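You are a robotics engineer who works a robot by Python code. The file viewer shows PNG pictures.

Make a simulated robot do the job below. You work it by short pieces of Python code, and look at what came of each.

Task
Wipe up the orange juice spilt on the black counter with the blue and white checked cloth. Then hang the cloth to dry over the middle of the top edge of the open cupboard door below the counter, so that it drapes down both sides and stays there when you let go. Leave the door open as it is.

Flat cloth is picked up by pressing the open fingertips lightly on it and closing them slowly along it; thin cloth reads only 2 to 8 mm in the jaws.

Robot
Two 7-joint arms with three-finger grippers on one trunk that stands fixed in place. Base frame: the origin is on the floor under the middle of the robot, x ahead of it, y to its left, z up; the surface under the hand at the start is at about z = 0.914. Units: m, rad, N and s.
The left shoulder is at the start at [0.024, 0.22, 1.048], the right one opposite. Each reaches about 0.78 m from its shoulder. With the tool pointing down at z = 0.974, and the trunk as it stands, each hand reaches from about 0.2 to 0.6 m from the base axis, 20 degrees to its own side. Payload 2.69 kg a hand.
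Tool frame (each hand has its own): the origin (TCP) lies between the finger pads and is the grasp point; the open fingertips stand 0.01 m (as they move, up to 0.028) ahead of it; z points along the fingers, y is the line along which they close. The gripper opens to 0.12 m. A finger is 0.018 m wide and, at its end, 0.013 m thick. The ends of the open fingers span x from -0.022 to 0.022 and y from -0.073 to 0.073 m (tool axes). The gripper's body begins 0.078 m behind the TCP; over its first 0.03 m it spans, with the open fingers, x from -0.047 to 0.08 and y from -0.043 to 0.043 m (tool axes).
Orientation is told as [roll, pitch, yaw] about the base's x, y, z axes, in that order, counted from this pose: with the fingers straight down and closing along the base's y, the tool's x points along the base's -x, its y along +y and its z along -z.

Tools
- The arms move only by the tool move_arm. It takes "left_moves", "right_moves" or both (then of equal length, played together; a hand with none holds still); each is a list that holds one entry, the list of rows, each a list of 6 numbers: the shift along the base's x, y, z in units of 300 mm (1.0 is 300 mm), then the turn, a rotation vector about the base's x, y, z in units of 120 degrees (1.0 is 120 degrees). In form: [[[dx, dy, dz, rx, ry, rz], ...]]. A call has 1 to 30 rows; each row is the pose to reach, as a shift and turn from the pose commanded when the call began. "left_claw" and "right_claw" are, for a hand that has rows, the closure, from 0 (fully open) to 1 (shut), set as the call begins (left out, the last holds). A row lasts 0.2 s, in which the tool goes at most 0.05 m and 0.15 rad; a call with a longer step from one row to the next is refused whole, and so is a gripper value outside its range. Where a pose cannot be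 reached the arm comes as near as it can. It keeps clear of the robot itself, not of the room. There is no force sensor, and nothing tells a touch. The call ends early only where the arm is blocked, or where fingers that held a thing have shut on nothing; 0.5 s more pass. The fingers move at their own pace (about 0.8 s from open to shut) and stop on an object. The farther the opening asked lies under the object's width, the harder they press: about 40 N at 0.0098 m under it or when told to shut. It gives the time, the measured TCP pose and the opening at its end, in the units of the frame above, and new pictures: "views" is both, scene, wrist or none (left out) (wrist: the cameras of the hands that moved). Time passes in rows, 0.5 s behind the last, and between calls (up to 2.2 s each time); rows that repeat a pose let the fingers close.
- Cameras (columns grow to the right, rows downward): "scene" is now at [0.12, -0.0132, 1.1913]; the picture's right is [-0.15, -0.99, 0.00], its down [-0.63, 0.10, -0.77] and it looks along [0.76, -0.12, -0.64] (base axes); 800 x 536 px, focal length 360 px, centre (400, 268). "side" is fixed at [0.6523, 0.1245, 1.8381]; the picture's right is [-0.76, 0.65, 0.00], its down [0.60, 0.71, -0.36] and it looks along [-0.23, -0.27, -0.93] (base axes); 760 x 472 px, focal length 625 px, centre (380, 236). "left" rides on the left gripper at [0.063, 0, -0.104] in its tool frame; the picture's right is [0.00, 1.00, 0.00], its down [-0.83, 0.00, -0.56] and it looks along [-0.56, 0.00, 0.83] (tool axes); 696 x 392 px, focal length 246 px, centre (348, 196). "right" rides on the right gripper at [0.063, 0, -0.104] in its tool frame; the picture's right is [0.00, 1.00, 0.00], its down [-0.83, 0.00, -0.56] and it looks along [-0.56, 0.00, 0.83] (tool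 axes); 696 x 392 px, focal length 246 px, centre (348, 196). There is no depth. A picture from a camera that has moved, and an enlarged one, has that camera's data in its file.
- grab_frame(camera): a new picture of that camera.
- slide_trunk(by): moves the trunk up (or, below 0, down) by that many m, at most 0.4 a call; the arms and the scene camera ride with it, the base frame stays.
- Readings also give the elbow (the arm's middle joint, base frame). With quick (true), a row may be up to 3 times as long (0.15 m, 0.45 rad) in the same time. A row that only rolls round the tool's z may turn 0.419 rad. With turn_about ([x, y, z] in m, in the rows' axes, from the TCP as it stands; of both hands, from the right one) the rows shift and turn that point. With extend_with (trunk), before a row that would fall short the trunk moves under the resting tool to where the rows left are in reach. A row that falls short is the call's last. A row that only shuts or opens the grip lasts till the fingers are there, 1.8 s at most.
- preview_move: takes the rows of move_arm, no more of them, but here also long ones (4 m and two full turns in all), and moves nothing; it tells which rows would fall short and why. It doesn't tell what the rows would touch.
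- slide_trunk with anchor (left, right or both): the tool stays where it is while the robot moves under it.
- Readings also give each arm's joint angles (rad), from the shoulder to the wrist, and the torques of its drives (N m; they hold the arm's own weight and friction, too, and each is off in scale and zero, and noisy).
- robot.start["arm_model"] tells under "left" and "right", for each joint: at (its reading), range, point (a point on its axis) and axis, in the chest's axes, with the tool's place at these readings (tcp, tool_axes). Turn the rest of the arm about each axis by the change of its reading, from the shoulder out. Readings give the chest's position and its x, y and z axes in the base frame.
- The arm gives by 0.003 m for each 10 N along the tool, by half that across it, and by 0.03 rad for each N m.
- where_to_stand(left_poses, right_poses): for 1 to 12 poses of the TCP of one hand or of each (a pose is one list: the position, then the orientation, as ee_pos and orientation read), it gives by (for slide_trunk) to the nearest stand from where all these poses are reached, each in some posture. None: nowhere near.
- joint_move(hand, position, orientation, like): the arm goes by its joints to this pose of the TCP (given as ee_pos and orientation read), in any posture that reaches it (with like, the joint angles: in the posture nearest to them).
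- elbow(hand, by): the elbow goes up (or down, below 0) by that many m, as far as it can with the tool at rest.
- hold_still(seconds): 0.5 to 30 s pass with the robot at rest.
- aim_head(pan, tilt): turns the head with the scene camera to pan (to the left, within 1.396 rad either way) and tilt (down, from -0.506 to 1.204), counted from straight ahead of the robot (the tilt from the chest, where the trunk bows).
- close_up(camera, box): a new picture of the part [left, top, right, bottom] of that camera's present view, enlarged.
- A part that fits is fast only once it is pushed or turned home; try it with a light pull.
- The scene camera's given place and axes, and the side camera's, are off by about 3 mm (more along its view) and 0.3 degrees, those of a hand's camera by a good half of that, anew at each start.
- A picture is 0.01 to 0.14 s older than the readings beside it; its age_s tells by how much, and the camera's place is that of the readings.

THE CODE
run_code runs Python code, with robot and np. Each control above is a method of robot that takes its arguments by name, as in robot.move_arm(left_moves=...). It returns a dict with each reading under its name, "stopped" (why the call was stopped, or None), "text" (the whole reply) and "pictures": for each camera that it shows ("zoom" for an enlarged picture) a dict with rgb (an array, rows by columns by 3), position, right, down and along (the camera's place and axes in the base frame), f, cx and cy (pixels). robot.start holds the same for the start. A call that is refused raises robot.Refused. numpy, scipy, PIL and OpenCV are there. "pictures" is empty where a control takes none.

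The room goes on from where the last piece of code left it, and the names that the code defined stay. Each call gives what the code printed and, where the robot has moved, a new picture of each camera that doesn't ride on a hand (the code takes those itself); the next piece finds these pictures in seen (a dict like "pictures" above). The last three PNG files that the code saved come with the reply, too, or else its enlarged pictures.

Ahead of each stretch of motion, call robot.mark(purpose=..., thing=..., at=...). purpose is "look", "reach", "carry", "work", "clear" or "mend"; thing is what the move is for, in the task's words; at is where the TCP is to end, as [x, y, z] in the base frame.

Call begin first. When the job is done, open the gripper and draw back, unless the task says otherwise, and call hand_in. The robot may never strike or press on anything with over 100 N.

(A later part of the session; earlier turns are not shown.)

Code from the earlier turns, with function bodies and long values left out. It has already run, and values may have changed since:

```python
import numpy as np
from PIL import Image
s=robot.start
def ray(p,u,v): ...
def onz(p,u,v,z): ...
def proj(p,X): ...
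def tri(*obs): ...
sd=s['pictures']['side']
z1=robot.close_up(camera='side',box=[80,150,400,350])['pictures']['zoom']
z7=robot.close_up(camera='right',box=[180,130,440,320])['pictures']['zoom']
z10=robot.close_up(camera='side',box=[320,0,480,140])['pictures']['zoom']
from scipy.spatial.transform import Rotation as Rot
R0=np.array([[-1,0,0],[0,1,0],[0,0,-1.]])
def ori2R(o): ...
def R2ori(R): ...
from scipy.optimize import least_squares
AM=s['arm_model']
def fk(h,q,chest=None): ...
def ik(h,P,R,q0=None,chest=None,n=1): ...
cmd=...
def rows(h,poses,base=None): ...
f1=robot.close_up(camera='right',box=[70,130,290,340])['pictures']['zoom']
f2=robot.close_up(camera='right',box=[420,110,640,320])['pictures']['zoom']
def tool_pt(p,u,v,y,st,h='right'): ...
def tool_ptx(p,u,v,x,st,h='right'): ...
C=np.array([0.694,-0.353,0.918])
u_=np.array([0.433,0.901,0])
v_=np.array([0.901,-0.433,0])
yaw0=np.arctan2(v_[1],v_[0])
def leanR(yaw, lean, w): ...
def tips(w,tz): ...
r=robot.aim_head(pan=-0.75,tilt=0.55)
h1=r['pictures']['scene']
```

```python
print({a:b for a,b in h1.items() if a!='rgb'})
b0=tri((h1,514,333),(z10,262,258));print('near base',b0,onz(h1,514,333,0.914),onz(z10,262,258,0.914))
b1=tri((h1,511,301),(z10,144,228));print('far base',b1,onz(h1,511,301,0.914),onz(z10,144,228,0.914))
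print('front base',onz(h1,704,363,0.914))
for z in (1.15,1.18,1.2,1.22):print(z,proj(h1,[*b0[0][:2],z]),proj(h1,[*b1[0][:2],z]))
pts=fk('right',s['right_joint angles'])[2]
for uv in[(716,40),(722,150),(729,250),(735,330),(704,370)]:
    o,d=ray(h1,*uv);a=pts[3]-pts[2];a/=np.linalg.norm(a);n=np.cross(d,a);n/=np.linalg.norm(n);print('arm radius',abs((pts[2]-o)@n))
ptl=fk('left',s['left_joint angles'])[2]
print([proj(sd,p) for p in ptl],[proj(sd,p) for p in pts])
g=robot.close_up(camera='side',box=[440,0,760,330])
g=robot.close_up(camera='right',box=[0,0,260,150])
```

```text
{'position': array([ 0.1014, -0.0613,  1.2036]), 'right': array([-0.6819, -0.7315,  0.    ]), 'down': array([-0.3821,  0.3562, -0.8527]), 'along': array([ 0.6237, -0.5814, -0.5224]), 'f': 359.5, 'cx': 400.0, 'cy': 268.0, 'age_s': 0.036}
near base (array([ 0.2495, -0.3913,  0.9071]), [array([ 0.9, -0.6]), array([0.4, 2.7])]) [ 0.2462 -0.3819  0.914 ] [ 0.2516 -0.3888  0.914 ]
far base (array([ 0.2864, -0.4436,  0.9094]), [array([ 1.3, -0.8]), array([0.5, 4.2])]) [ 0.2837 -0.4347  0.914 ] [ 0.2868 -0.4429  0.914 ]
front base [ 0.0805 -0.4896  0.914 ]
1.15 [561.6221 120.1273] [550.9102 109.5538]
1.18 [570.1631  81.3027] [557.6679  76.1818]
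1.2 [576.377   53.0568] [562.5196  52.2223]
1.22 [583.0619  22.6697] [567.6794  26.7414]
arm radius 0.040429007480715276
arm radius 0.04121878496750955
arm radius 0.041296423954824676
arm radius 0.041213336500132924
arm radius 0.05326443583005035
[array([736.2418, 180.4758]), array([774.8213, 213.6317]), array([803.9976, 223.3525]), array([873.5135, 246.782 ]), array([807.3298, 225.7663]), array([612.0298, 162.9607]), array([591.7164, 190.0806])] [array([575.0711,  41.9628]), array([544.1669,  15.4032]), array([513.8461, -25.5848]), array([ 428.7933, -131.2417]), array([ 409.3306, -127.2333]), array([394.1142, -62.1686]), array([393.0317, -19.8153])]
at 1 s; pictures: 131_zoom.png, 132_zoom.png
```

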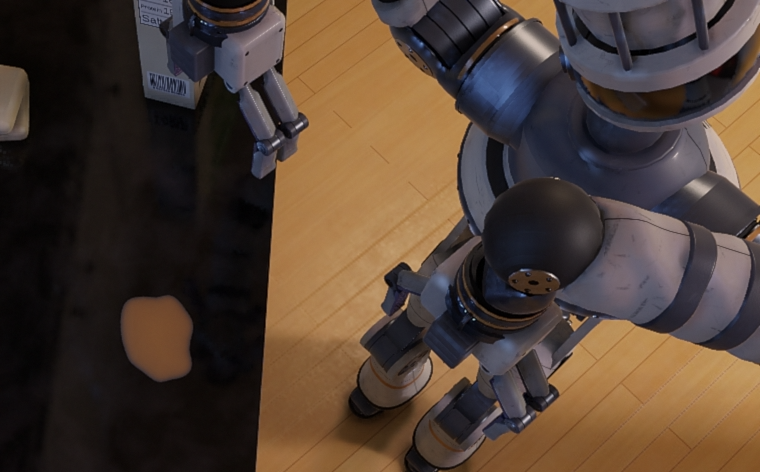

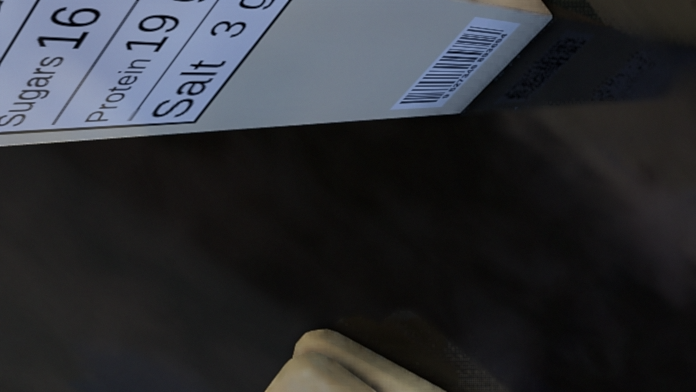

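```python
BX0=np.array([0.249,-0.386]);ba=np.array([-0.845,-0.535]);bb=np.array([0.535,-0.845])
def dbox(p):
    d=p[:2]-BX0;a=d@ba;b=d@bb
    return np.linalg.norm([max(-a,a-0.22,0),max(-b,b-0.07,0),max(p[2]-1.215,0)])
def armclear(pts):
    return min(dbox(pts[i]+(pts[j]-pts[i])*t) for i,j in((1,3),(3,5)) for t in np.linspace(0,1,30))
SH=np.array([0.0239,-0.2203,1.0481]);L1=0.2926;L2=0.2705
def wrist(P,R):return np.array(P)-R[:,2]*0.2205
def frame(W):
    a=W-SH;D=np.linalg.norm(a);a/=D;up=np.array([0,0,1.])-a*a[2];up/=np.linalg.norm(up);return a,D,up,np.cross(a,up)
def elb(W,sw):
    a,D,up,out=frame(W);x=(L1**2-L2**2+D*D)/(2*D);rr=np.sqrt(max(L1**2-x*x,0))
    return SH+a*x+rr*(up*np.cos(sw)+out*np.sin(sw))
def swivel(W,E):
    a,D,up,out=frame(W);return np.degrees(np.arctan2((E-SH)@out,(E-SH)@up))
def clr(P,R,sw):
    W=wrist(P,R);E=elb(W,np.radians(sw));return armclear([0,SH,0,E,0,W])
def iksw(P,R,sw,q0):
    rg=np.array(AM['right']['range']);E=elb(wrist(P,R),np.radians(sw))
    def f(q):
        p,T,pts=fk('right',q);return np.r_[p-P,0.3*Rot.from_matrix(T@R.T).as_rotvec(),0.05*(pts[3]-E)]
    r=least_squares(f,np.clip(q0,rg[:,0]+1e-3,rg[:,1]-1e-3),bounds=(rg[:,0],rg[:,1]),max_nfev=50);pts=fk('right',r.x)[2]
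    return r.x,swivel(pts[5],pts[3])
print('now',swivel(pts[5],pts[3]),armclear(pts))
q=np.array(s['right_joint angles'])
for P,R in [(cmd['right']),([0.42,-0.17,1.10],leanR(-0.1,0.15,.12)),([0.50,-0.15,1.06],leanR(-0.2,0.25,.12)),([0.58,-0.18,1.02],leanR(-0.3,0.4,.12)),([0.64,-0.26,0.99],leanR(-0.4,0.5,.12)),([0.665,-0.336,0.96],leanR(yaw0,0.58,.12)),([0.56,-0.25,0.93],leanR(yaw0,0.2,.12)),([0.47,-0.185,0.93],leanR(yaw0,0.0,.12)),([0.42,-0.25,0.93],leanR(yaw0,0.0,.12))]:
    P=np.array(P);e,q=ik('right',P,R,q);pp=fk('right',q)[2]
    print(P,'clear',[round(clr(P,R,sw),3) for sw in(0,20,40,55,70,85)],'minnorm sw',round(swivel(pp[5],pp[3])),iksw(P,R,15,q))
print(robot.preview_move(right_moves=[rows('right',[(P,R)])]))
```

```text
now 70.9381164495685 0.07552986233603508
[ 0.3316 -0.2344  1.1569] clear [np.float64(0.216), np.float64(0.196), np.float64(0.161), np.float64(0.119), np.float64(0.077), np.float64(0.04)] minnorm sw 71 (array([ 2.9671,  0.6784,  1.0758,  1.4856, -0.7605, -1.9379,  0.7392]), np.float64(70.13049002304996))
[ 0.42 -0.17  1.1 ] clear [np.float64(0.222), np.float64(0.186), np.float64(0.138), np.float64(0.096), np.float64(0.057), np.float64(0.033)] minnorm sw 60 (array([ 2.9671,  0.3896,  0.7442,  1.4594, -0.6581, -1.4643,  0.7249]), np.float64(42.084859342247086))
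[ 0.5  -0.15  1.06] clear [np.float64(0.215), np.float64(0.171), np.float64(0.122), np.float64(0.089), np.float64(0.069), np.float64(0.066)] minnorm sw 55 (array([ 2.894 ,  0.0627,  0.3729,  1.2735, -0.3491, -1.184 ,  0.575 ]), np.float64(14.992860582194957))
[ 0.58 -0.18  1.02] clear [np.float64(0.194), np.float64(0.154), np.float64(0.114), np.float64(0.094), np.float64(0.083), np.float64(0.081)] minnorm sw 53 (array([ 2.6915,  0.0513,  0.3202,  1.1055, -0.4622, -1.0135,  0.6552]), np.float64(14.989833297322111))
[ 0.64 -0.26  0.99] clear [np.float64(0.163), np.float64(0.133), np.float64(0.106), np.float64(0.092), np.float64(0.083), np.float64(0.081)] minnorm sw 53 (array([ 2.4907,  0.1149,  0.2316,  0.8605, -0.4969, -0.9415,  0.6096]), np.float64(14.986780902881495))
[ 0.665 -0.336  0.96 ] clear [np.float64(0.133), np.float64(0.108), np.float64(0.086), np.float64(0.074), np.float64(0.066), np.float64(0.063)] minnorm sw 54 (array([ 2.3734,  0.2095,  0.1744,  0.7561, -0.5057, -0.8263,  0.5448]), np.float64(14.986764188549747))
[ 0.56 -0.25  0.93] clear [np.float64(0.159), np.float64(0.116), np.float64(0.079), np.float64(0.059), np.float64(0.047), np.float64(0.043)] minnorm sw 54 (array([ 2.5527,  0.1549,  0.2063,  1.1204, -0.3818, -1.025 ,  0.6212]), np.float64(14.991387048355675))
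[ 0.47  -0.185  0.93 ] clear [np.float64(0.187), np.float64(0.133), np.float64(0.079), np.float64(0.05), np.float64(0.033), np.float64(0.03)] minnorm sw 55 (array([ 2.7186,  0.1148,  0.266 ,  1.4367, -0.2913, -1.071 ,  0.7294]), np.float64(14.993211480472391))
[ 0.42 -0.25  0.93] clear [np.float64(0.151), np.float64(0.105), np.float64(0.053), np.float64(0.023), np.float64(0.0), np.float64(0.0)] minnorm sw 60 (array([ 2.8962,  0.2261,  0.1151,  1.7116, -0.3112, -0.9576,  0.6231]), np.float64(14.995357446764325))
{'stopped': None, 'text': 'every row is in reach', 'every row is in reach': '', 'pictures': {}}
at 1 s; pictures: scene, side
```

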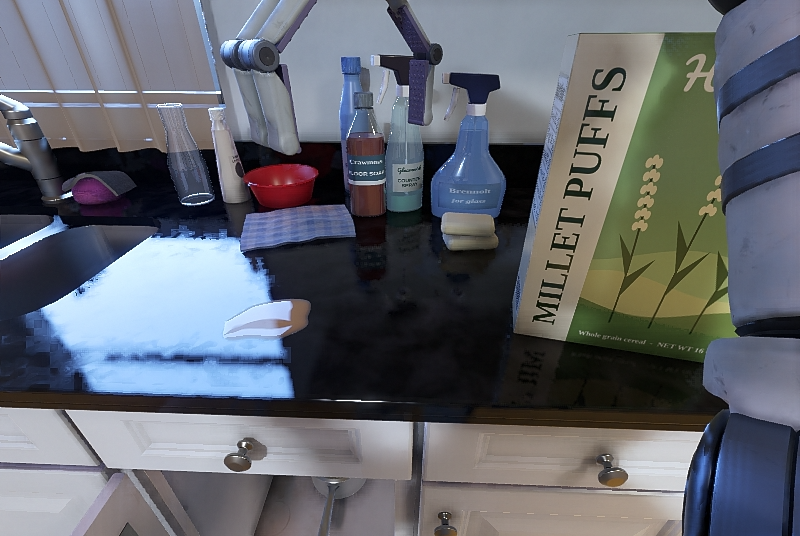

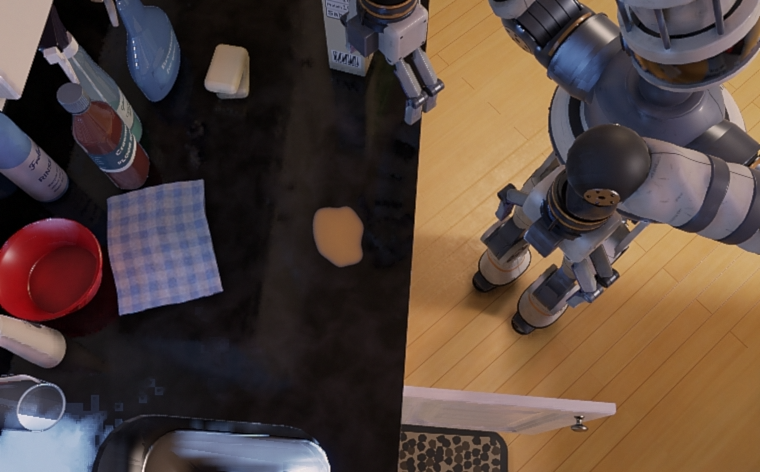

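```python
Wd=0.085
Rc=leanR(yaw0,0.6,Wd)
cpt=C-0.03*v_+0.003*u_
Pc=cpt-((Rc@tips(Wd,0.021).T).T)[:2].mean(0)
Ppre=Pc+np.array([-0.03,0.025,0.06])
qpre,sw=iksw(Ppre,Rc,12,np.array([2.3734,0.2095,0.1744,0.7561,-0.5057,-0.8263,0.5448]))
print(Pc,Ppre,R2ori(Rc),qpre,sw)
q0=np.array(s['right_joint angles'])
for t in np.linspace(0,1,11):
    p,T,pp=fk('right',q0+(qpre-q0)*t);print(round(t,1),p,pp[3],round(armclear(pp),3),round(np.linalg.norm((p+T@[0,-0.09,-0.04])[:2]-[0.66,-0.497]),3))
```

```text
[ 0.6682 -0.3396  0.944 ] [ 0.6382 -0.3146  1.004 ] [ 0.0953 -0.5979 -0.5018] [ 2.5875  0.1752  0.1119  1.0116 -0.4809 -0.7641  0.617 ] 11.991361043519785
0.0 [ 0.3309 -0.2338  1.1584] [ 0.1396 -0.3843  1.2609] 0.076 0.372
0.1 [ 0.3629 -0.2223  1.1364] [ 0.1529 -0.373   1.2617] 0.078 0.353
0.2 [ 0.3954 -0.2156  1.1135] [ 0.1659 -0.3615  1.2613] 0.08 0.334
0.3 [ 0.428  -0.2139  1.0902] [ 0.1787 -0.35    1.2598] 0.081 0.315
0.4 [ 0.4605 -0.2175  1.0675] [ 0.191  -0.3384  1.2572] 0.08 0.294
0.5 [ 0.4926 -0.2263  1.0464] [ 0.2028 -0.3267  1.2537] 0.081 0.271
0.6 [ 0.5239 -0.2395  1.028 ] [ 0.214  -0.315   1.2493] 0.084 0.246
0.7 [ 0.5542 -0.2565  1.0136] [ 0.2247 -0.3033  1.244 ] 0.09 0.22
0.8 [ 0.5834 -0.2758  1.0042] [ 0.2347 -0.2916  1.2381] 0.098 0.192
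0.9 [ 0.6114 -0.2958  1.0009] [ 0.244  -0.2798  1.2315] 0.108 0.164
1.0 [ 0.6382 -0.3146  1.004 ] [ 0.2525 -0.268   1.2243] 0.118 0.136
at 1 s; pictures: none, as the robot has not moved
```

```python
def rep(r):
    global last;last=r
    q=r['right_joint angles'];p,T,pp=fk('right',q,r)
    print('t',r['time_s'],'stopped',r['stopped'],'pos',r['right_ee_pos'],'ori',r['right_orientation'],'open',r['right_opening'])
    print('  err',np.array(r['right_ee_pos'])-cmd['right'][0],'q',q,'tau',r['right_joint torques'])
    print('  elbow',r['right_elbow'],'swivel',round(swivel(pp[5],pp[3])),'boxclear',round(armclear(pp),3),'chest',r['chest position'])
robot.mark(purpose='reach',thing='blue and white checked cloth',at=Pc.tolist())
r=robot.joint_move(hand='right',position=Ppre.tolist(),orientation=R2ori(Rc).tolist(),like=qpre.tolist())
cmd['right']=(Ppre.copy(),Rc.copy());rep(r)
w=robot.grab_frame(camera='right')['pictures']['right'];Image.fromarray(w['rgb']).save('r.png')
```

```text
t 3.4 stopped None pos [0.6382, -0.3138, 1.0035] ori [0.097, -0.596, -0.504] open 0.1199
  err [-0.      0.0008 -0.0005] q [2.594, 0.168, 0.096, 1.016, -0.457, -0.759, 0.609] tau [16.19, -1.33, 0.7, -6.87, -0.22, 0.71, -0.02]
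  elbow [0.2505, -0.2634, 1.2242] swivel 11 boxclear 0.12 chest [0.0046, -0.0001, 1.053]
at 3 s; pictures: scene, side, r.png
```

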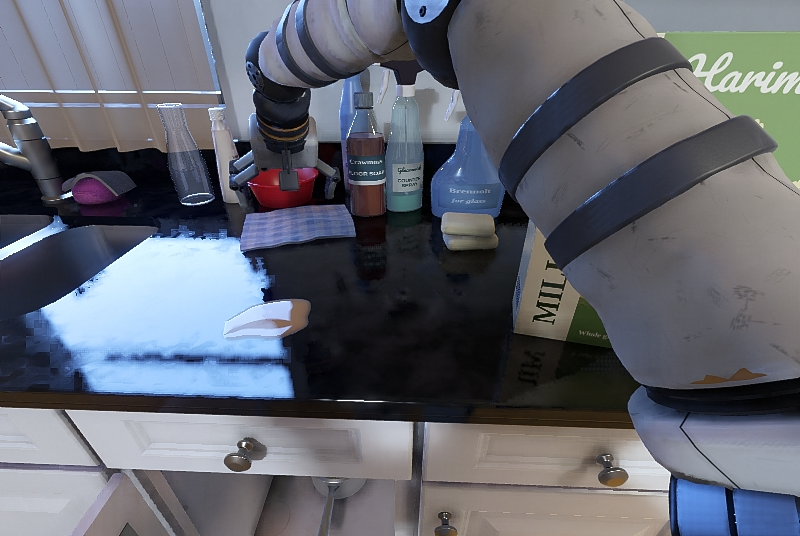

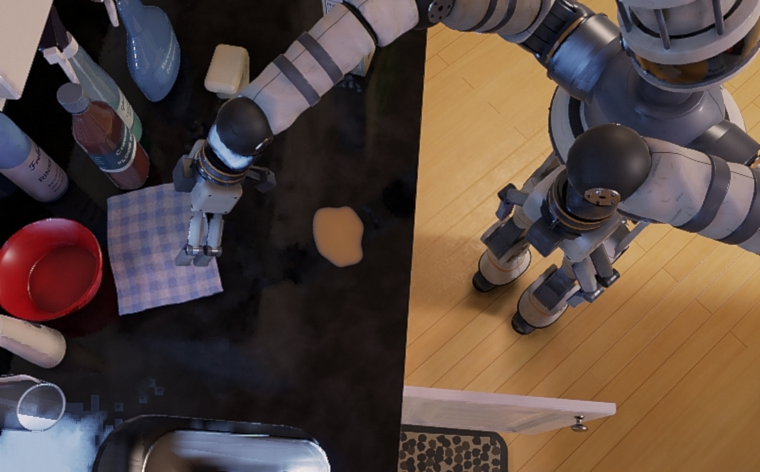

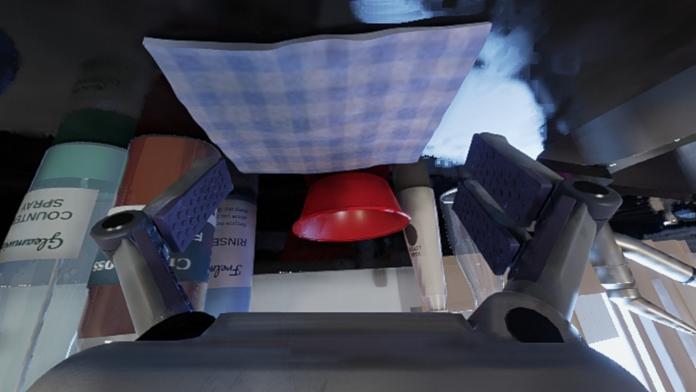

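```python
for n,a,c,d in [('nearR',(293,70),(239,208),(143,42)),('nearL',(339,333),(430,269),(492,27)),('farL',(96,388),(370,355),(417,162)),('farR',(67,116),(197,306),(244,173))]:
    print(n,tri((z1,*a),(z7,*c),(w,*d)))
from scipy.spatial.transform import Slerp
def seg(P0,Q0,P1,Q1,n,ease=True):
    sl=Slerp([0,1],Rot.from_matrix([Q0,Q1]));out=[]
    for i in range(1,n+1):
        t=i/n
        if ease:t=0.5*t+0.5*(3*t*t-2*t**3)
        out.append((np.array(P0)+(np.array(P1)-np.array(P0))*t,sl(min(t,1)).as_matrix()))
    return out
def play(poses,opening=None,h='right',views='wrist',**kw):
    a={h+'_moves':[rows(h,poses)],'views':views,**kw}
    if opening is not None:a[h+'_claw']=float(np.clip(1-opening/0.12,0,1))
    r=robot.move_arm(**a);cmd[h]=(np.array(poses[-1][0]),poses[-1][1]);rep(r)
    if r['stopped'] or 'short' in r['text']:print(r['text'])
    if h in r['pictures']:Image.fromarray(r['pictures'][h]['rgb']).save(h[0]+'.png')
    return r
r=play(seg(*cmd['right'],Pc+[0,0,0.012],Rc,4),opening=Wd)
f1=robot.close_up(camera='right',box=[190,80,490,250])['pictures']['zoom'];Image.fromarray(f1['rgb']).save('f1.png')
```

```text
nearR (array([ 0.5798, -0.4054,  0.9143]), [array([ 3.3, -1.1]), array([-1.9, -0.3]), array([6.6, 3.3])])
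nearL (array([ 0.6654, -0.2284,  0.9131]), [array([4.2, 1.5]), array([0.4, 2.6]), array([-5.4,  0.7])])
farL (array([ 0.8057, -0.298 ,  0.9158]), [array([2.9, 2.4]), array([-0.9,  0.8]), array([-0.8,  0.4])])
farR (array([ 0.7189, -0.4776,  0.9145]), [array([ 1.2, -1.2]), array([-1.6,  0.1]), array([ 2.2, -0.3])])
t 4.7 stopped None pos [0.6677, -0.3394, 0.9561] ori [0.097, -0.596, -0.504] open 0.0848
  err [-0.0005  0.0002  0.0001] q [2.388, 0.206, 0.122, 0.794, -0.442, -0.764, 0.531] tau [17.39, -1.16, 0.49, -6.67, -0.2, 0.75, -0.05]
  elbow [0.2825, -0.2773, 1.1748] swivel 12 boxclear 0.114 chest [0.0046, -0.0001, 1.053]
at 5 s; pictures: scene, side, r.png, f1.png
```

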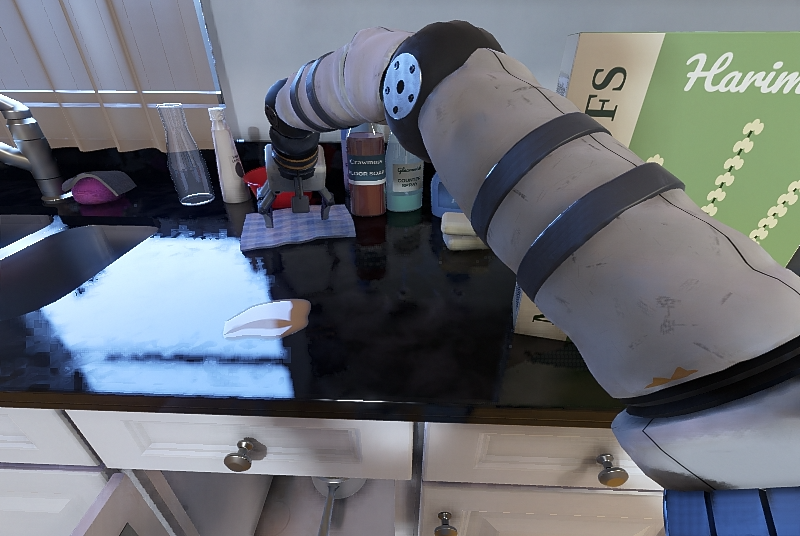

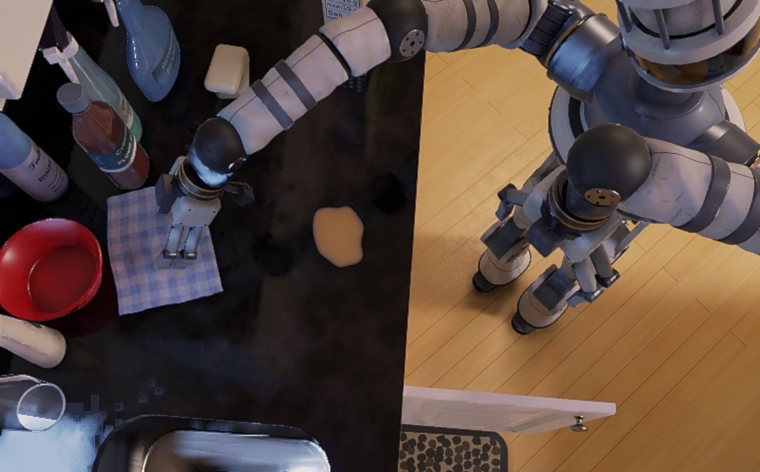

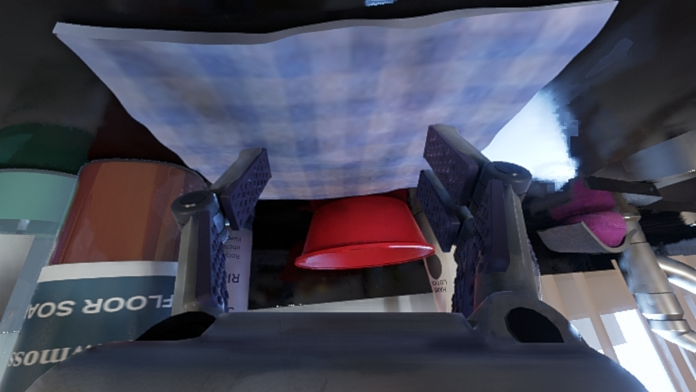

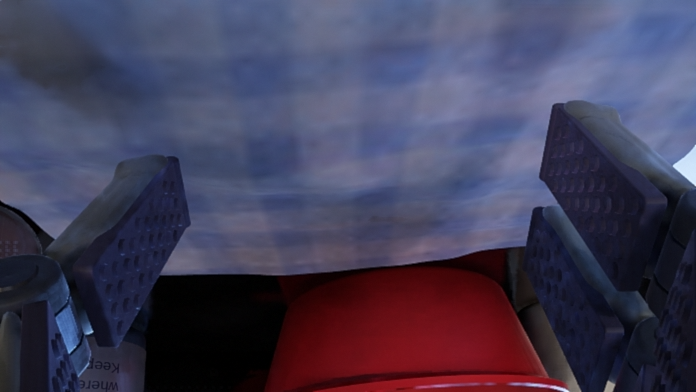

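```python
print('open',tool_ptx(f2,279,45,0.0233,s),tool_ptx(f2,262,108,0.0053,s),tool_ptx(f2,239,182,-0.0207,s))
print('now',tool_ptx(f1,553,105,0.0233,last),tool_ptx(f1,539,177,0.0053,last),tool_ptx(f1,524,266,-0.0207,last))
print('now single',tool_ptx(f1,178,158,0.0103,last),tool_ptx(f1,190,224,-0.0077,last))
# link model: tz = t0 + sqrt(L^2-(w/2+c)^2)
for L in (0.05,0.055,0.06,0.065):
    c=np.sqrt(L*L-(L-0.018)**2)-0.06
    print(L,round(c,4),[round(0.028-L+np.sqrt(L*L-(w_/2+c)**2),4) for w_ in(0.12,0.085,0.06,0.04,0.02,0.0)])
```

```text
open [0.0233 0.06   0.0102] [0.0053 0.0602 0.0097] [-0.0207  0.0601  0.0101]
now [0.0233 0.0407 0.0207] [0.0053 0.0408 0.0211] [-0.0207  0.0411  0.0208]
now single [ 0.0103 -0.0466  0.02  ] [-0.0077 -0.0467  0.02  ]
0.05 -0.0216 [np.float64(0.01), np.float64(0.0234), np.float64(0.0273), np.float64(0.028), np.float64(0.0266), np.float64(0.0231)]
0.055 -0.0193 [np.float64(0.01), np.float64(0.0229), np.float64(0.027), np.float64(0.028), np.float64(0.0272), np.float64(0.0245)]
0.06 -0.0172 [np.float64(0.01), np.float64(0.0224), np.float64(0.0266), np.float64(0.0279), np.float64(0.0276), np.float64(0.0255)]
0.065 -0.0151 [np.float64(0.01), np.float64(0.0219), np.float64(0.0263), np.float64(0.0278), np.float64(0.0278), np.float64(0.0262)]
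at 5 s; pictures: none, as the robot has not moved
```

```python
def tzf(w_):
    L=0.083;c=np.sqrt(L*L-(L-0.018)**2)-0.06;return 0.028-L+np.sqrt(L*L-(w_/2+c)**2)
def jac(q):
    q=np.array(q,float);p=fk('right',q)[0];return np.array([(fk('right',q+1e-4*np.eye(7)[i])[0]-p)/1e-4 for i in range(7)]).T
free0=last
r=play(seg(*cmd['right'],Pc+[0,0,-0.0025],Rc,3))
dt=np.array(r['right_joint torques'])-free0['right_joint torques']
print(dt,'force on env',np.linalg.lstsq(jac(r['right_joint angles']).T,dt,rcond=0.1)[0],jac(r['right_joint angles'])[2])
```

```text
t 5.6 stopped None pos [0.6682, -0.339, 0.9431] ori [0.098, -0.598, -0.506] open 0.0852
  err [-0.      0.0006  0.0016] q [2.37, 0.204, 0.115, 0.808, -0.442, -0.73, 0.543] tau [15.66, -1.14, 0.69, -5.56, -0.05, 0.35, -0.04]
  elbow [0.2856, -0.278, 1.1678] swivel 12 boxclear 0.115 chest [0.0045, -0.0, 1.0531]
[-1.73  0.02  0.2   1.11  0.15 -0.4   0.01] force on env [-0.4551  0.5179 -2.5977] [ 0.6444 -0.0609  0.0304 -0.3811 -0.0326  0.1157 -0.    ]
at 6 s; pictures: scene, side, r.png
```

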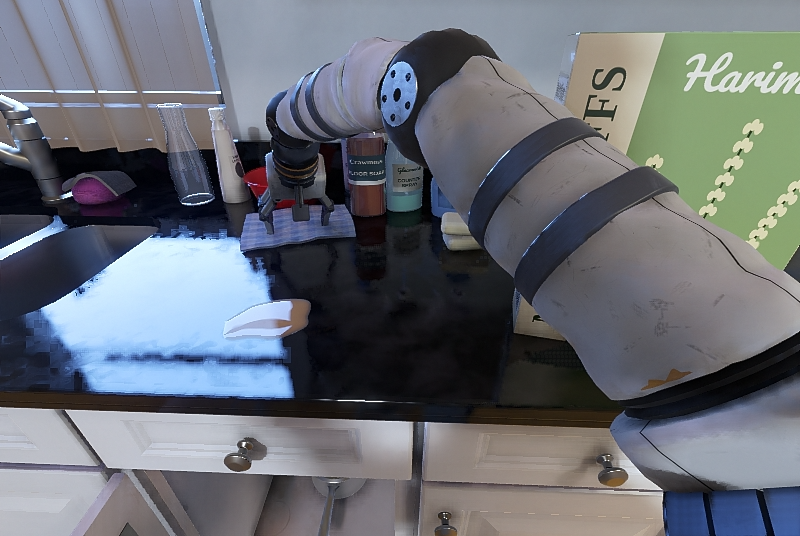

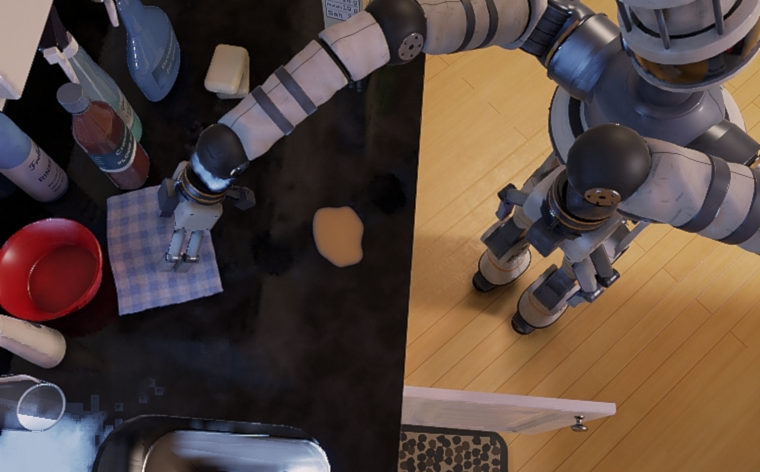

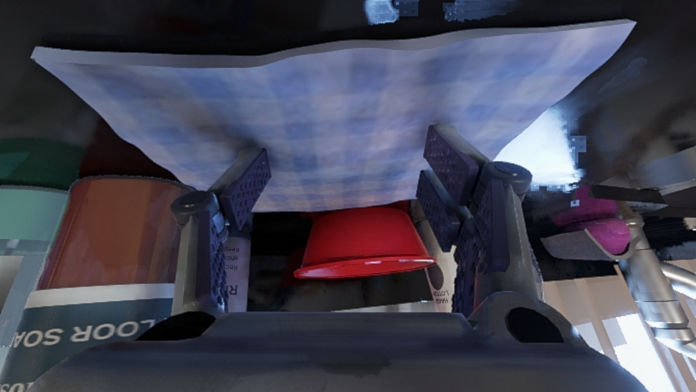

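```python
def tippose(xy,z,yaw,lean,w_):
    R=leanR(yaw,lean,w_);T=(R@tips(w_,tzf(w_)).T).T
    return np.array([xy[0],xy[1],z])-T[:2].mean(0),R
ps=[];n=9
for i in range(1,n+1):
    t=i/n;t=0.4*t+0.6*(3*t*t-2*t**3)
    ps.append(tippose(cpt[:2]+(np.array([0.578,-0.243])-cpt[:2])*t,0.9145,yaw0,0.6-0.33*t,Wd))
robot.mark(purpose='carry',thing='blue and white checked cloth, to the orange juice',at=ps[-1][0].tolist())
print(robot.preview_move(right_moves=[rows('right',ps)])['text'],[round(clr(*ps[-1],sw),3) for sw in(12,30,50)])
r=play(ps)
```

```text
every row is in reach [np.float64(0.139), np.float64(0.107), np.float64(0.079)]
t 7.8 stopped None pos [0.5849, -0.2491, 0.9421] ori [0.043, -0.279, -0.464] open 0.0852
  err [-0.0012 -0.0012  0.0036] q [2.531, 0.113, 0.171, 1.035, -0.346, -0.997, 0.607] tau [12.38, 0.28, 1.45, -4.62, 0.33, -0.27, -0.13]
  elbow [0.2639, -0.2491, 1.2123] swivel 12 boxclear 0.139 chest [0.0044, 0.0001, 1.053]
at 8 s; pictures: scene, side, r.png
```

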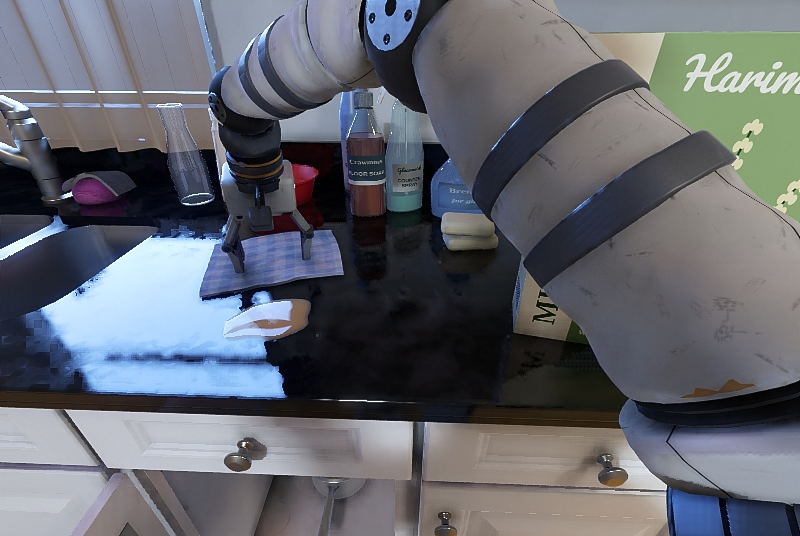

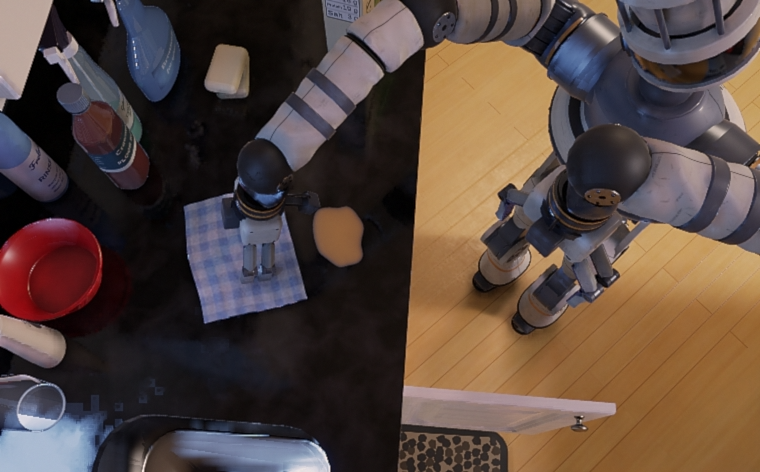

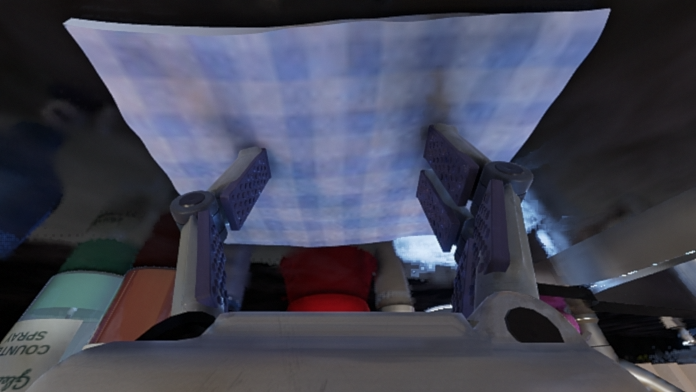

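```python
ps=[];n=8;a=np.array([0.578,-0.243]);b=np.array([0.512,-0.205])
for i in range(1,n+1):
    t=i/n;t=0.4*t+0.6*(3*t*t-2*t**3)
    ps.append(tippose(a+(b-a)*t,0.9145,yaw0,0.27*(1-t),Wd))
robot.mark(purpose='work',thing='wipe up the orange juice with the cloth',at=ps[-1][0].tolist())
print(robot.preview_move(right_moves=[rows('right',ps)])['text'])
r=play(ps)
g=robot.close_up(camera='side',box=[200,140,440,330])['pictures']['zoom'];Image.fromarray(g['rgb']).save('a.png')
g=robot.close_up(camera='scene',box=[140,220,400,400])['pictures']['zoom'];Image.fromarray(g['rgb']).save('b.png')
```

```text
every row is in reach
t 9.8 stopped None pos [0.5304, -0.2115, 0.9388] ori [0.002, -0.009, -0.448] open 0.0857
  err [0.0044 0.0002 0.0036] q [2.532, 0.105, 0.229, 1.03, -0.255, -1.262, 0.597] tau [9.79, 0.57, 1.3, -2.1, 0.45, -0.74, -0.16]
  elbow [0.2665, -0.2428, 1.2079] swivel 14 boxclear 0.142 chest [0.0043, -0.0, 1.053]
at 10 s; pictures: scene, side, r.png, a.png, b.png
```

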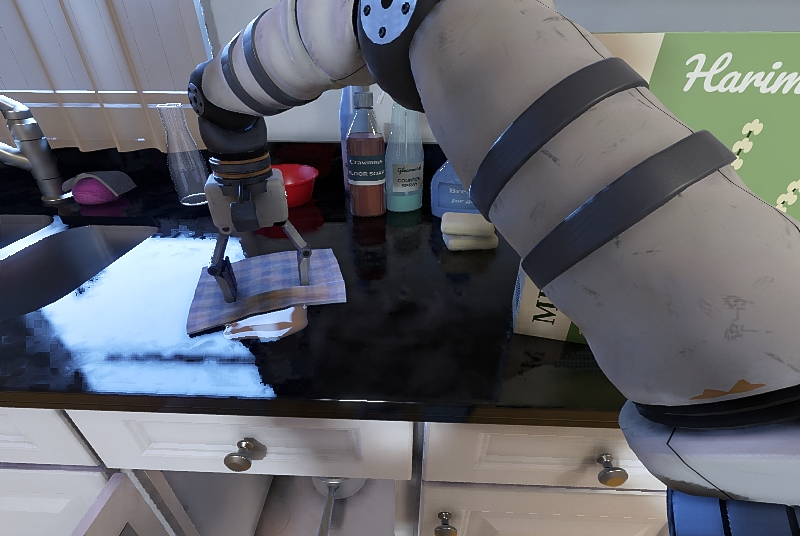

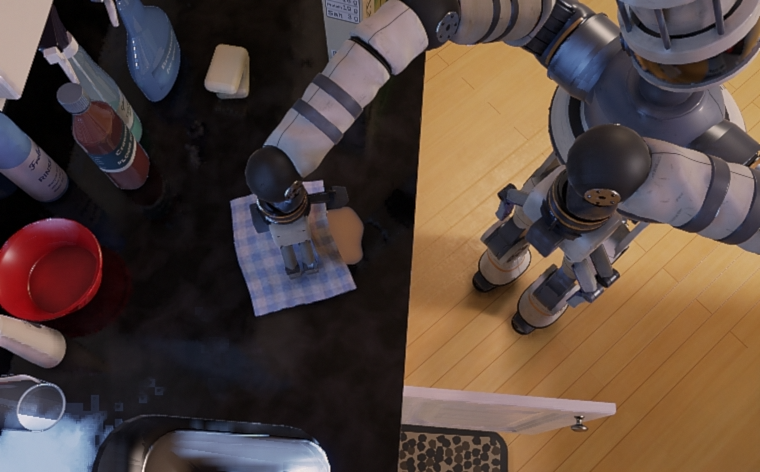

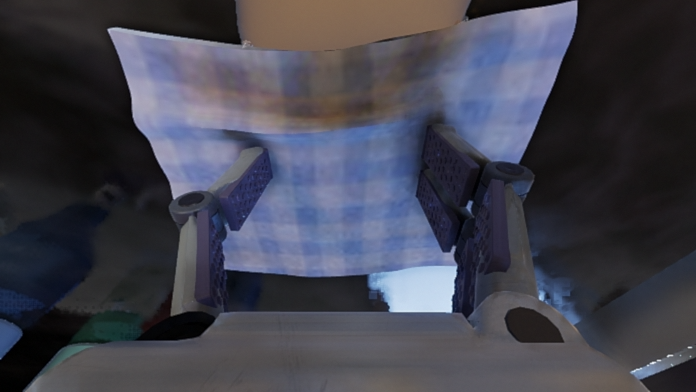

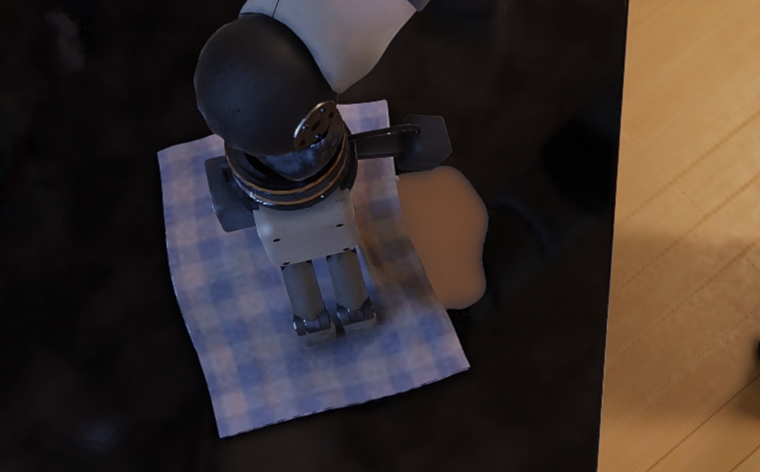

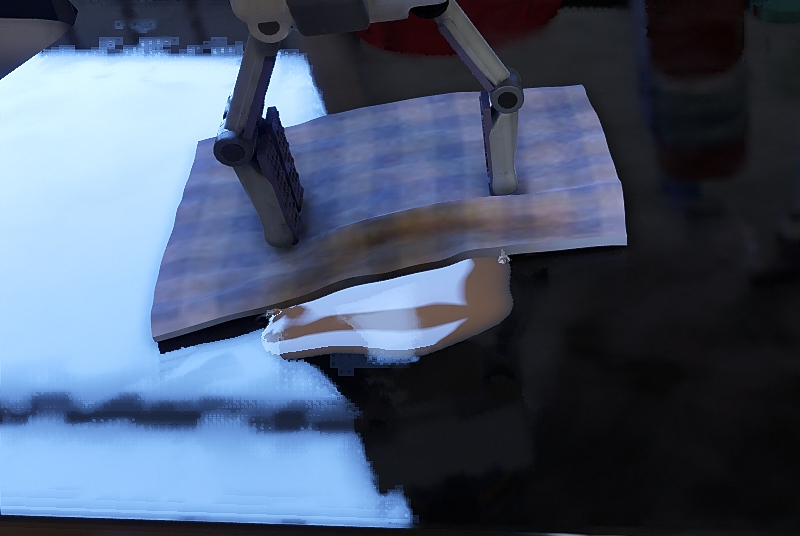

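```python
from scipy.interpolate import CubicSpline,PchipInterpolator
def wipe(keys,n,z=0.915,w_=None):
    K=np.array(keys,float);d=np.r_[0,np.cumsum(np.linalg.norm(np.diff(K[:,:2],axis=0),axis=1))]
    cs=CubicSpline(d,K[:,:2],bc_type='natural');pc=PchipInterpolator(d,K[:,2:])
    return [tippose(cs(t),z,*pc(t),w_ or Wd) for t in np.linspace(0,d[-1],n+1)[1:]]
ps=wipe([[0.512,-0.205,yaw0,0],[0.47,-0.178,-0.5,0],[0.432,-0.172,-0.58,0],[0.412,-0.20,-0.6,0],[0.43,-0.235,-0.58,0],[0.49,-0.255,-0.52,0.02],[0.565,-0.27,-0.48,0.2]],28)
print(robot.preview_move(right_moves=[rows('right',ps)])['text'],[round(min(clr(*p,sw) for p in ps),3) for sw in(12,20,30)])
robot.mark(purpose='work',thing='wipe up the orange juice with the cloth',at=ps[-1][0].tolist())
r=play(ps)
g=robot.close_up(camera='side',box=[200,140,440,330])['pictures']['zoom'];Image.fromarray(g['rgb']).save('a.png')
g2=robot.close_up(camera='scene',box=[140,220,420,410])['pictures']['zoom'];Image.fromarray(g2['rgb']).save('b.png')
```

```text
every row is in reach [np.float64(0.12), np.float64(0.101), np.float64(0.076)]
t 15.8 stopped None pos [0.5732, -0.2747, 0.9414] ori [0.026, -0.197, -0.487] open 0.0857
  err [-0.0013  0.001   0.0031] q [2.501, 0.162, 0.155, 0.965, -0.316, -1.11, 0.552] tau [12.73, -0.27, 0.7, -4.52, 0.11, 0.4, -0.01]
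  elbow [0.2671, -0.2628, 1.2054] swivel 13 boxclear 0.124 chest [0.0042, -0.0001, 1.0534]
at 16 s; pictures: scene, side, r.png, a.png, b.png
```

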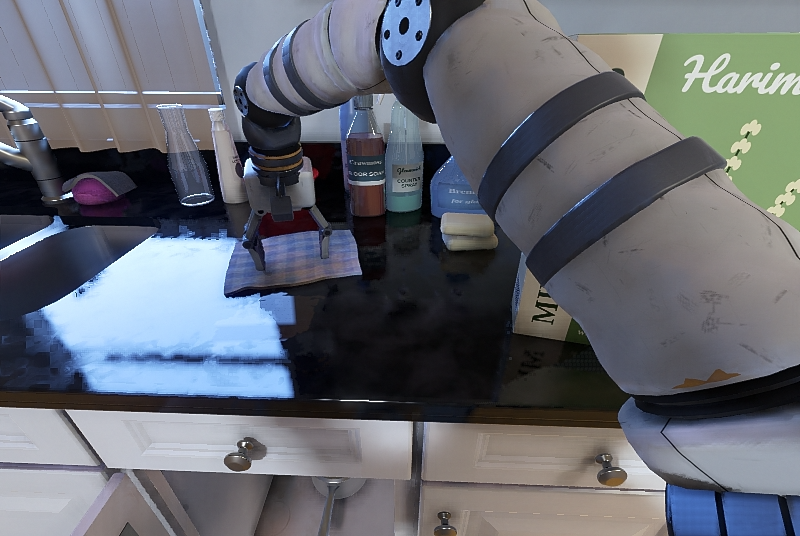

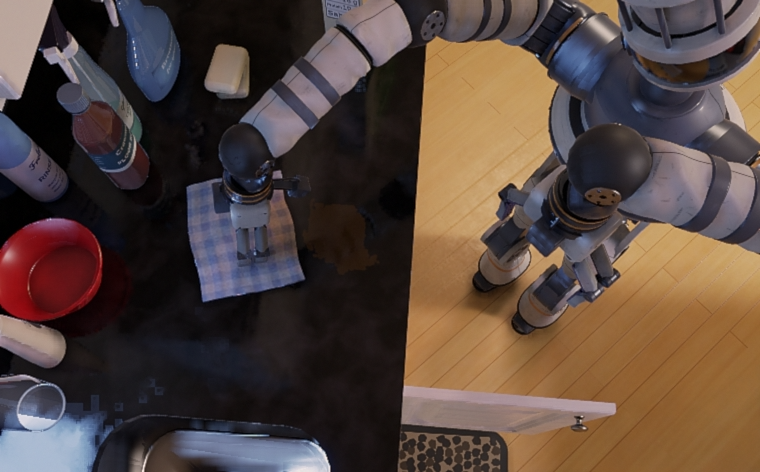

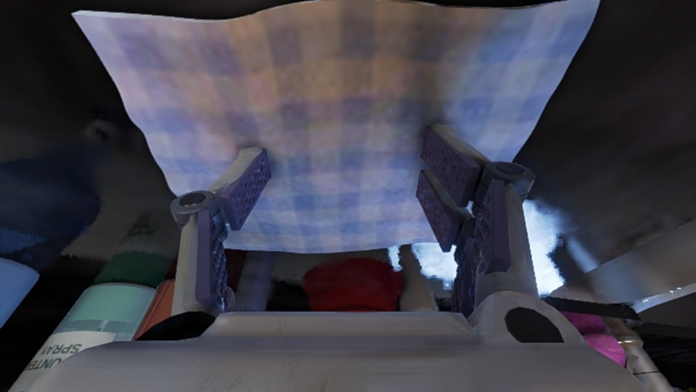

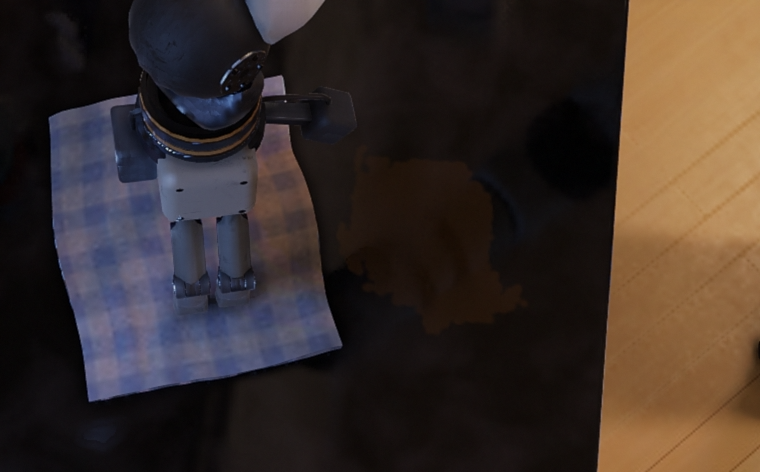

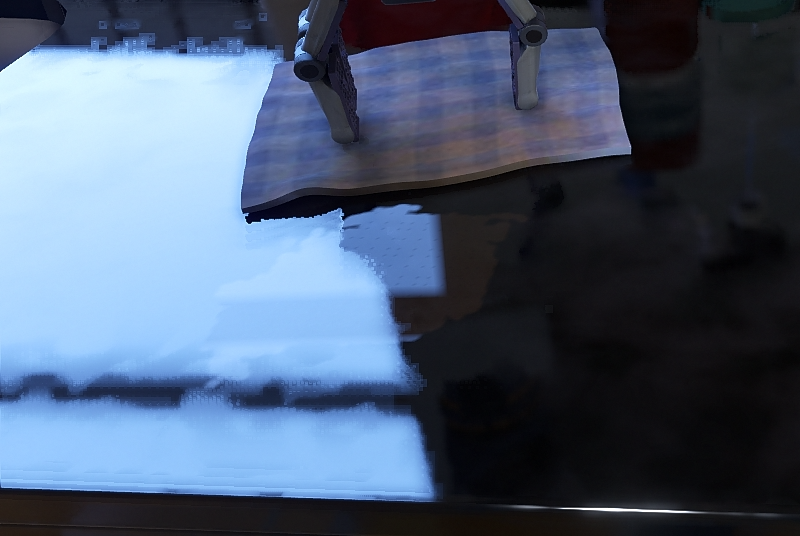

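```python
import cv2
def topmap(p,z=0.914,x=(0.32,0.64),y=(-0.38,0.0),res=0.0005):
    X,Y=np.meshgrid(np.arange(x[1],x[0],-res),np.arange(y[1],y[0],-res),indexing='ij')
    d=np.stack([X,Y,np.full_like(X,z)],-1)-p['position'];a=d@p['along']
    return cv2.remap(p['rgb'],(p['cx']+p['f']*(d@p['right'])/a).astype('f4'),(p['cy']+p['f']*(d@p['down'])/a).astype('f4'),cv2.INTER_LINEAR)
def px(P):return (int((0-P[1])/0.0005),int((0.64-P[0])/0.0005))
def filmmap(ps=None,w_=None,name='m.png',gain=4):
    gs=[robot.close_up(camera='side',box=[200,140,440,330])['pictures']['zoom'] for i in range(3)]
    m=np.mean([topmap(g).astype(float) for g in gs],0);im=np.clip(m*gain,0,255).astype('u1').copy()
    for x in np.arange(0.35,0.64,0.05):cv2.putText(im,'%.2f-'%x,(0,px([x,0])[1]+4),0,0.4,(255,255,255))
    for y in np.arange(-0.35,0,0.05):cv2.putText(im,'|%.2f'%y,(px([0,y])[0],630),0,0.4,(255,255,255))
    if ps:
        for P,R in ps:
            for sy in(-1,1):cv2.circle(im,px(P+R@[0,sy*((w_ or Wd)/2+0.006),0.02]),1,(0,255,0),-1)
    Image.fromarray(im).save(name);return m
m1=filmmap(ps)
Image.fromarray(topmap(g2)).save('b.png')
```

```text
at 16 s; pictures: m.png, b.png
```

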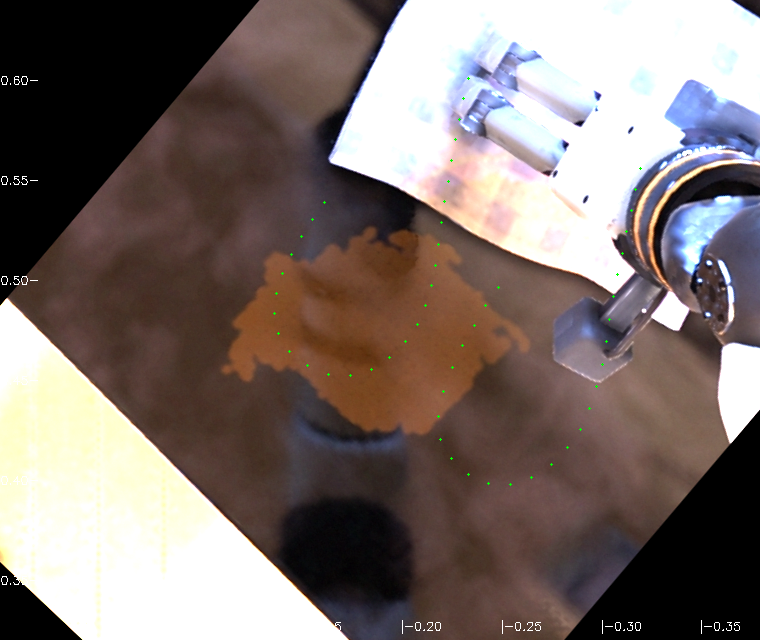

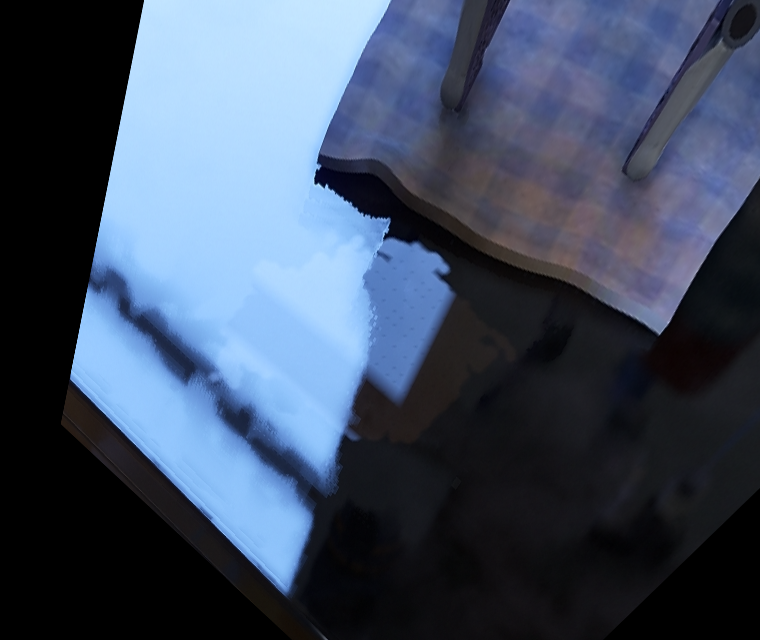

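```python
def ne(n,e):return [((n+e)*2**.5+0.49)/2,((e-n)*2**.5-0.49)/2]
Y=-0.785
keys=[[0.565,-0.27,-0.48,0.2],ne(0.17,0.195)+[-0.62,0.02],ne(0.11,0.17)+[-0.76,0],ne(0.07,0.16)+[Y,0],ne(0.058,0.205)+[Y,0],ne(0.075,0.255)+[Y,0],ne(0.095,0.205)+[Y,0],ne(0.075,0.155)+[Y,0],ne(0.058,0.205)+[Y,0],ne(0.075,0.25)+[Y,0],ne(0.12,0.21)+[Y,0],ne(0.18,0.18)+[Y,0],ne(0.245,0.165)+[Y,0.1]]
ps=wipe(keys,44,z=0.9142)
print(robot.preview_move(right_moves=[rows('right',ps[1::2])])['text'],[round(min(clr(*p,sw) for p in ps),3) for sw in(12,20,30)])
robot.mark(purpose='work',thing='wipe up the film of orange juice with the cloth',at=ps[-1][0].tolist())
r=play(ps[:22]);r=play(ps[22:])
m2=filmmap(ps)
g2=robot.close_up(camera='scene',box=[140,220,420,410])['pictures']['zoom'];Image.fromarray(g2['rgb']).save('b.png')
```

```text
every row is in reach [np.float64(0.107), np.float64(0.092), np.float64(0.075)]
t 20.7 stopped None pos [0.4613, -0.1857, 0.938] ori [0.015, -0.002, -0.783] open 0.0857
  err [ 0.0005 -0.0009  0.0031] q [2.793, 0.066, 0.188, 1.496, -0.18, -1.042, 0.99] tau [9.56, 1.01, -0.2, -3.99, -0.3, -0.43, -0.11]
  elbow [0.2161, -0.2339, 1.2706] swivel 10 boxclear 0.162 chest [0.0059, -0.0002, 1.0513]
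t 25.6 stopped None pos [0.5425, -0.31, 0.9401] ori [0.019, -0.093, -0.785] open 0.0857
  err [-0.0016  0.0012  0.0038] q [2.522, 0.216, 0.093, 0.976, -0.269, -1.208, 0.752] tau [12.01, -0.48, -0.53, -4.42, -0.58, 0.32, -0.12]
  elbow [0.2622, -0.2821, 1.2082] swivel 12 boxclear 0.107 chest [0.004, 0.0008, 1.0522]
at 26 s; pictures: scene, side, r.png, m.png, b.png
```

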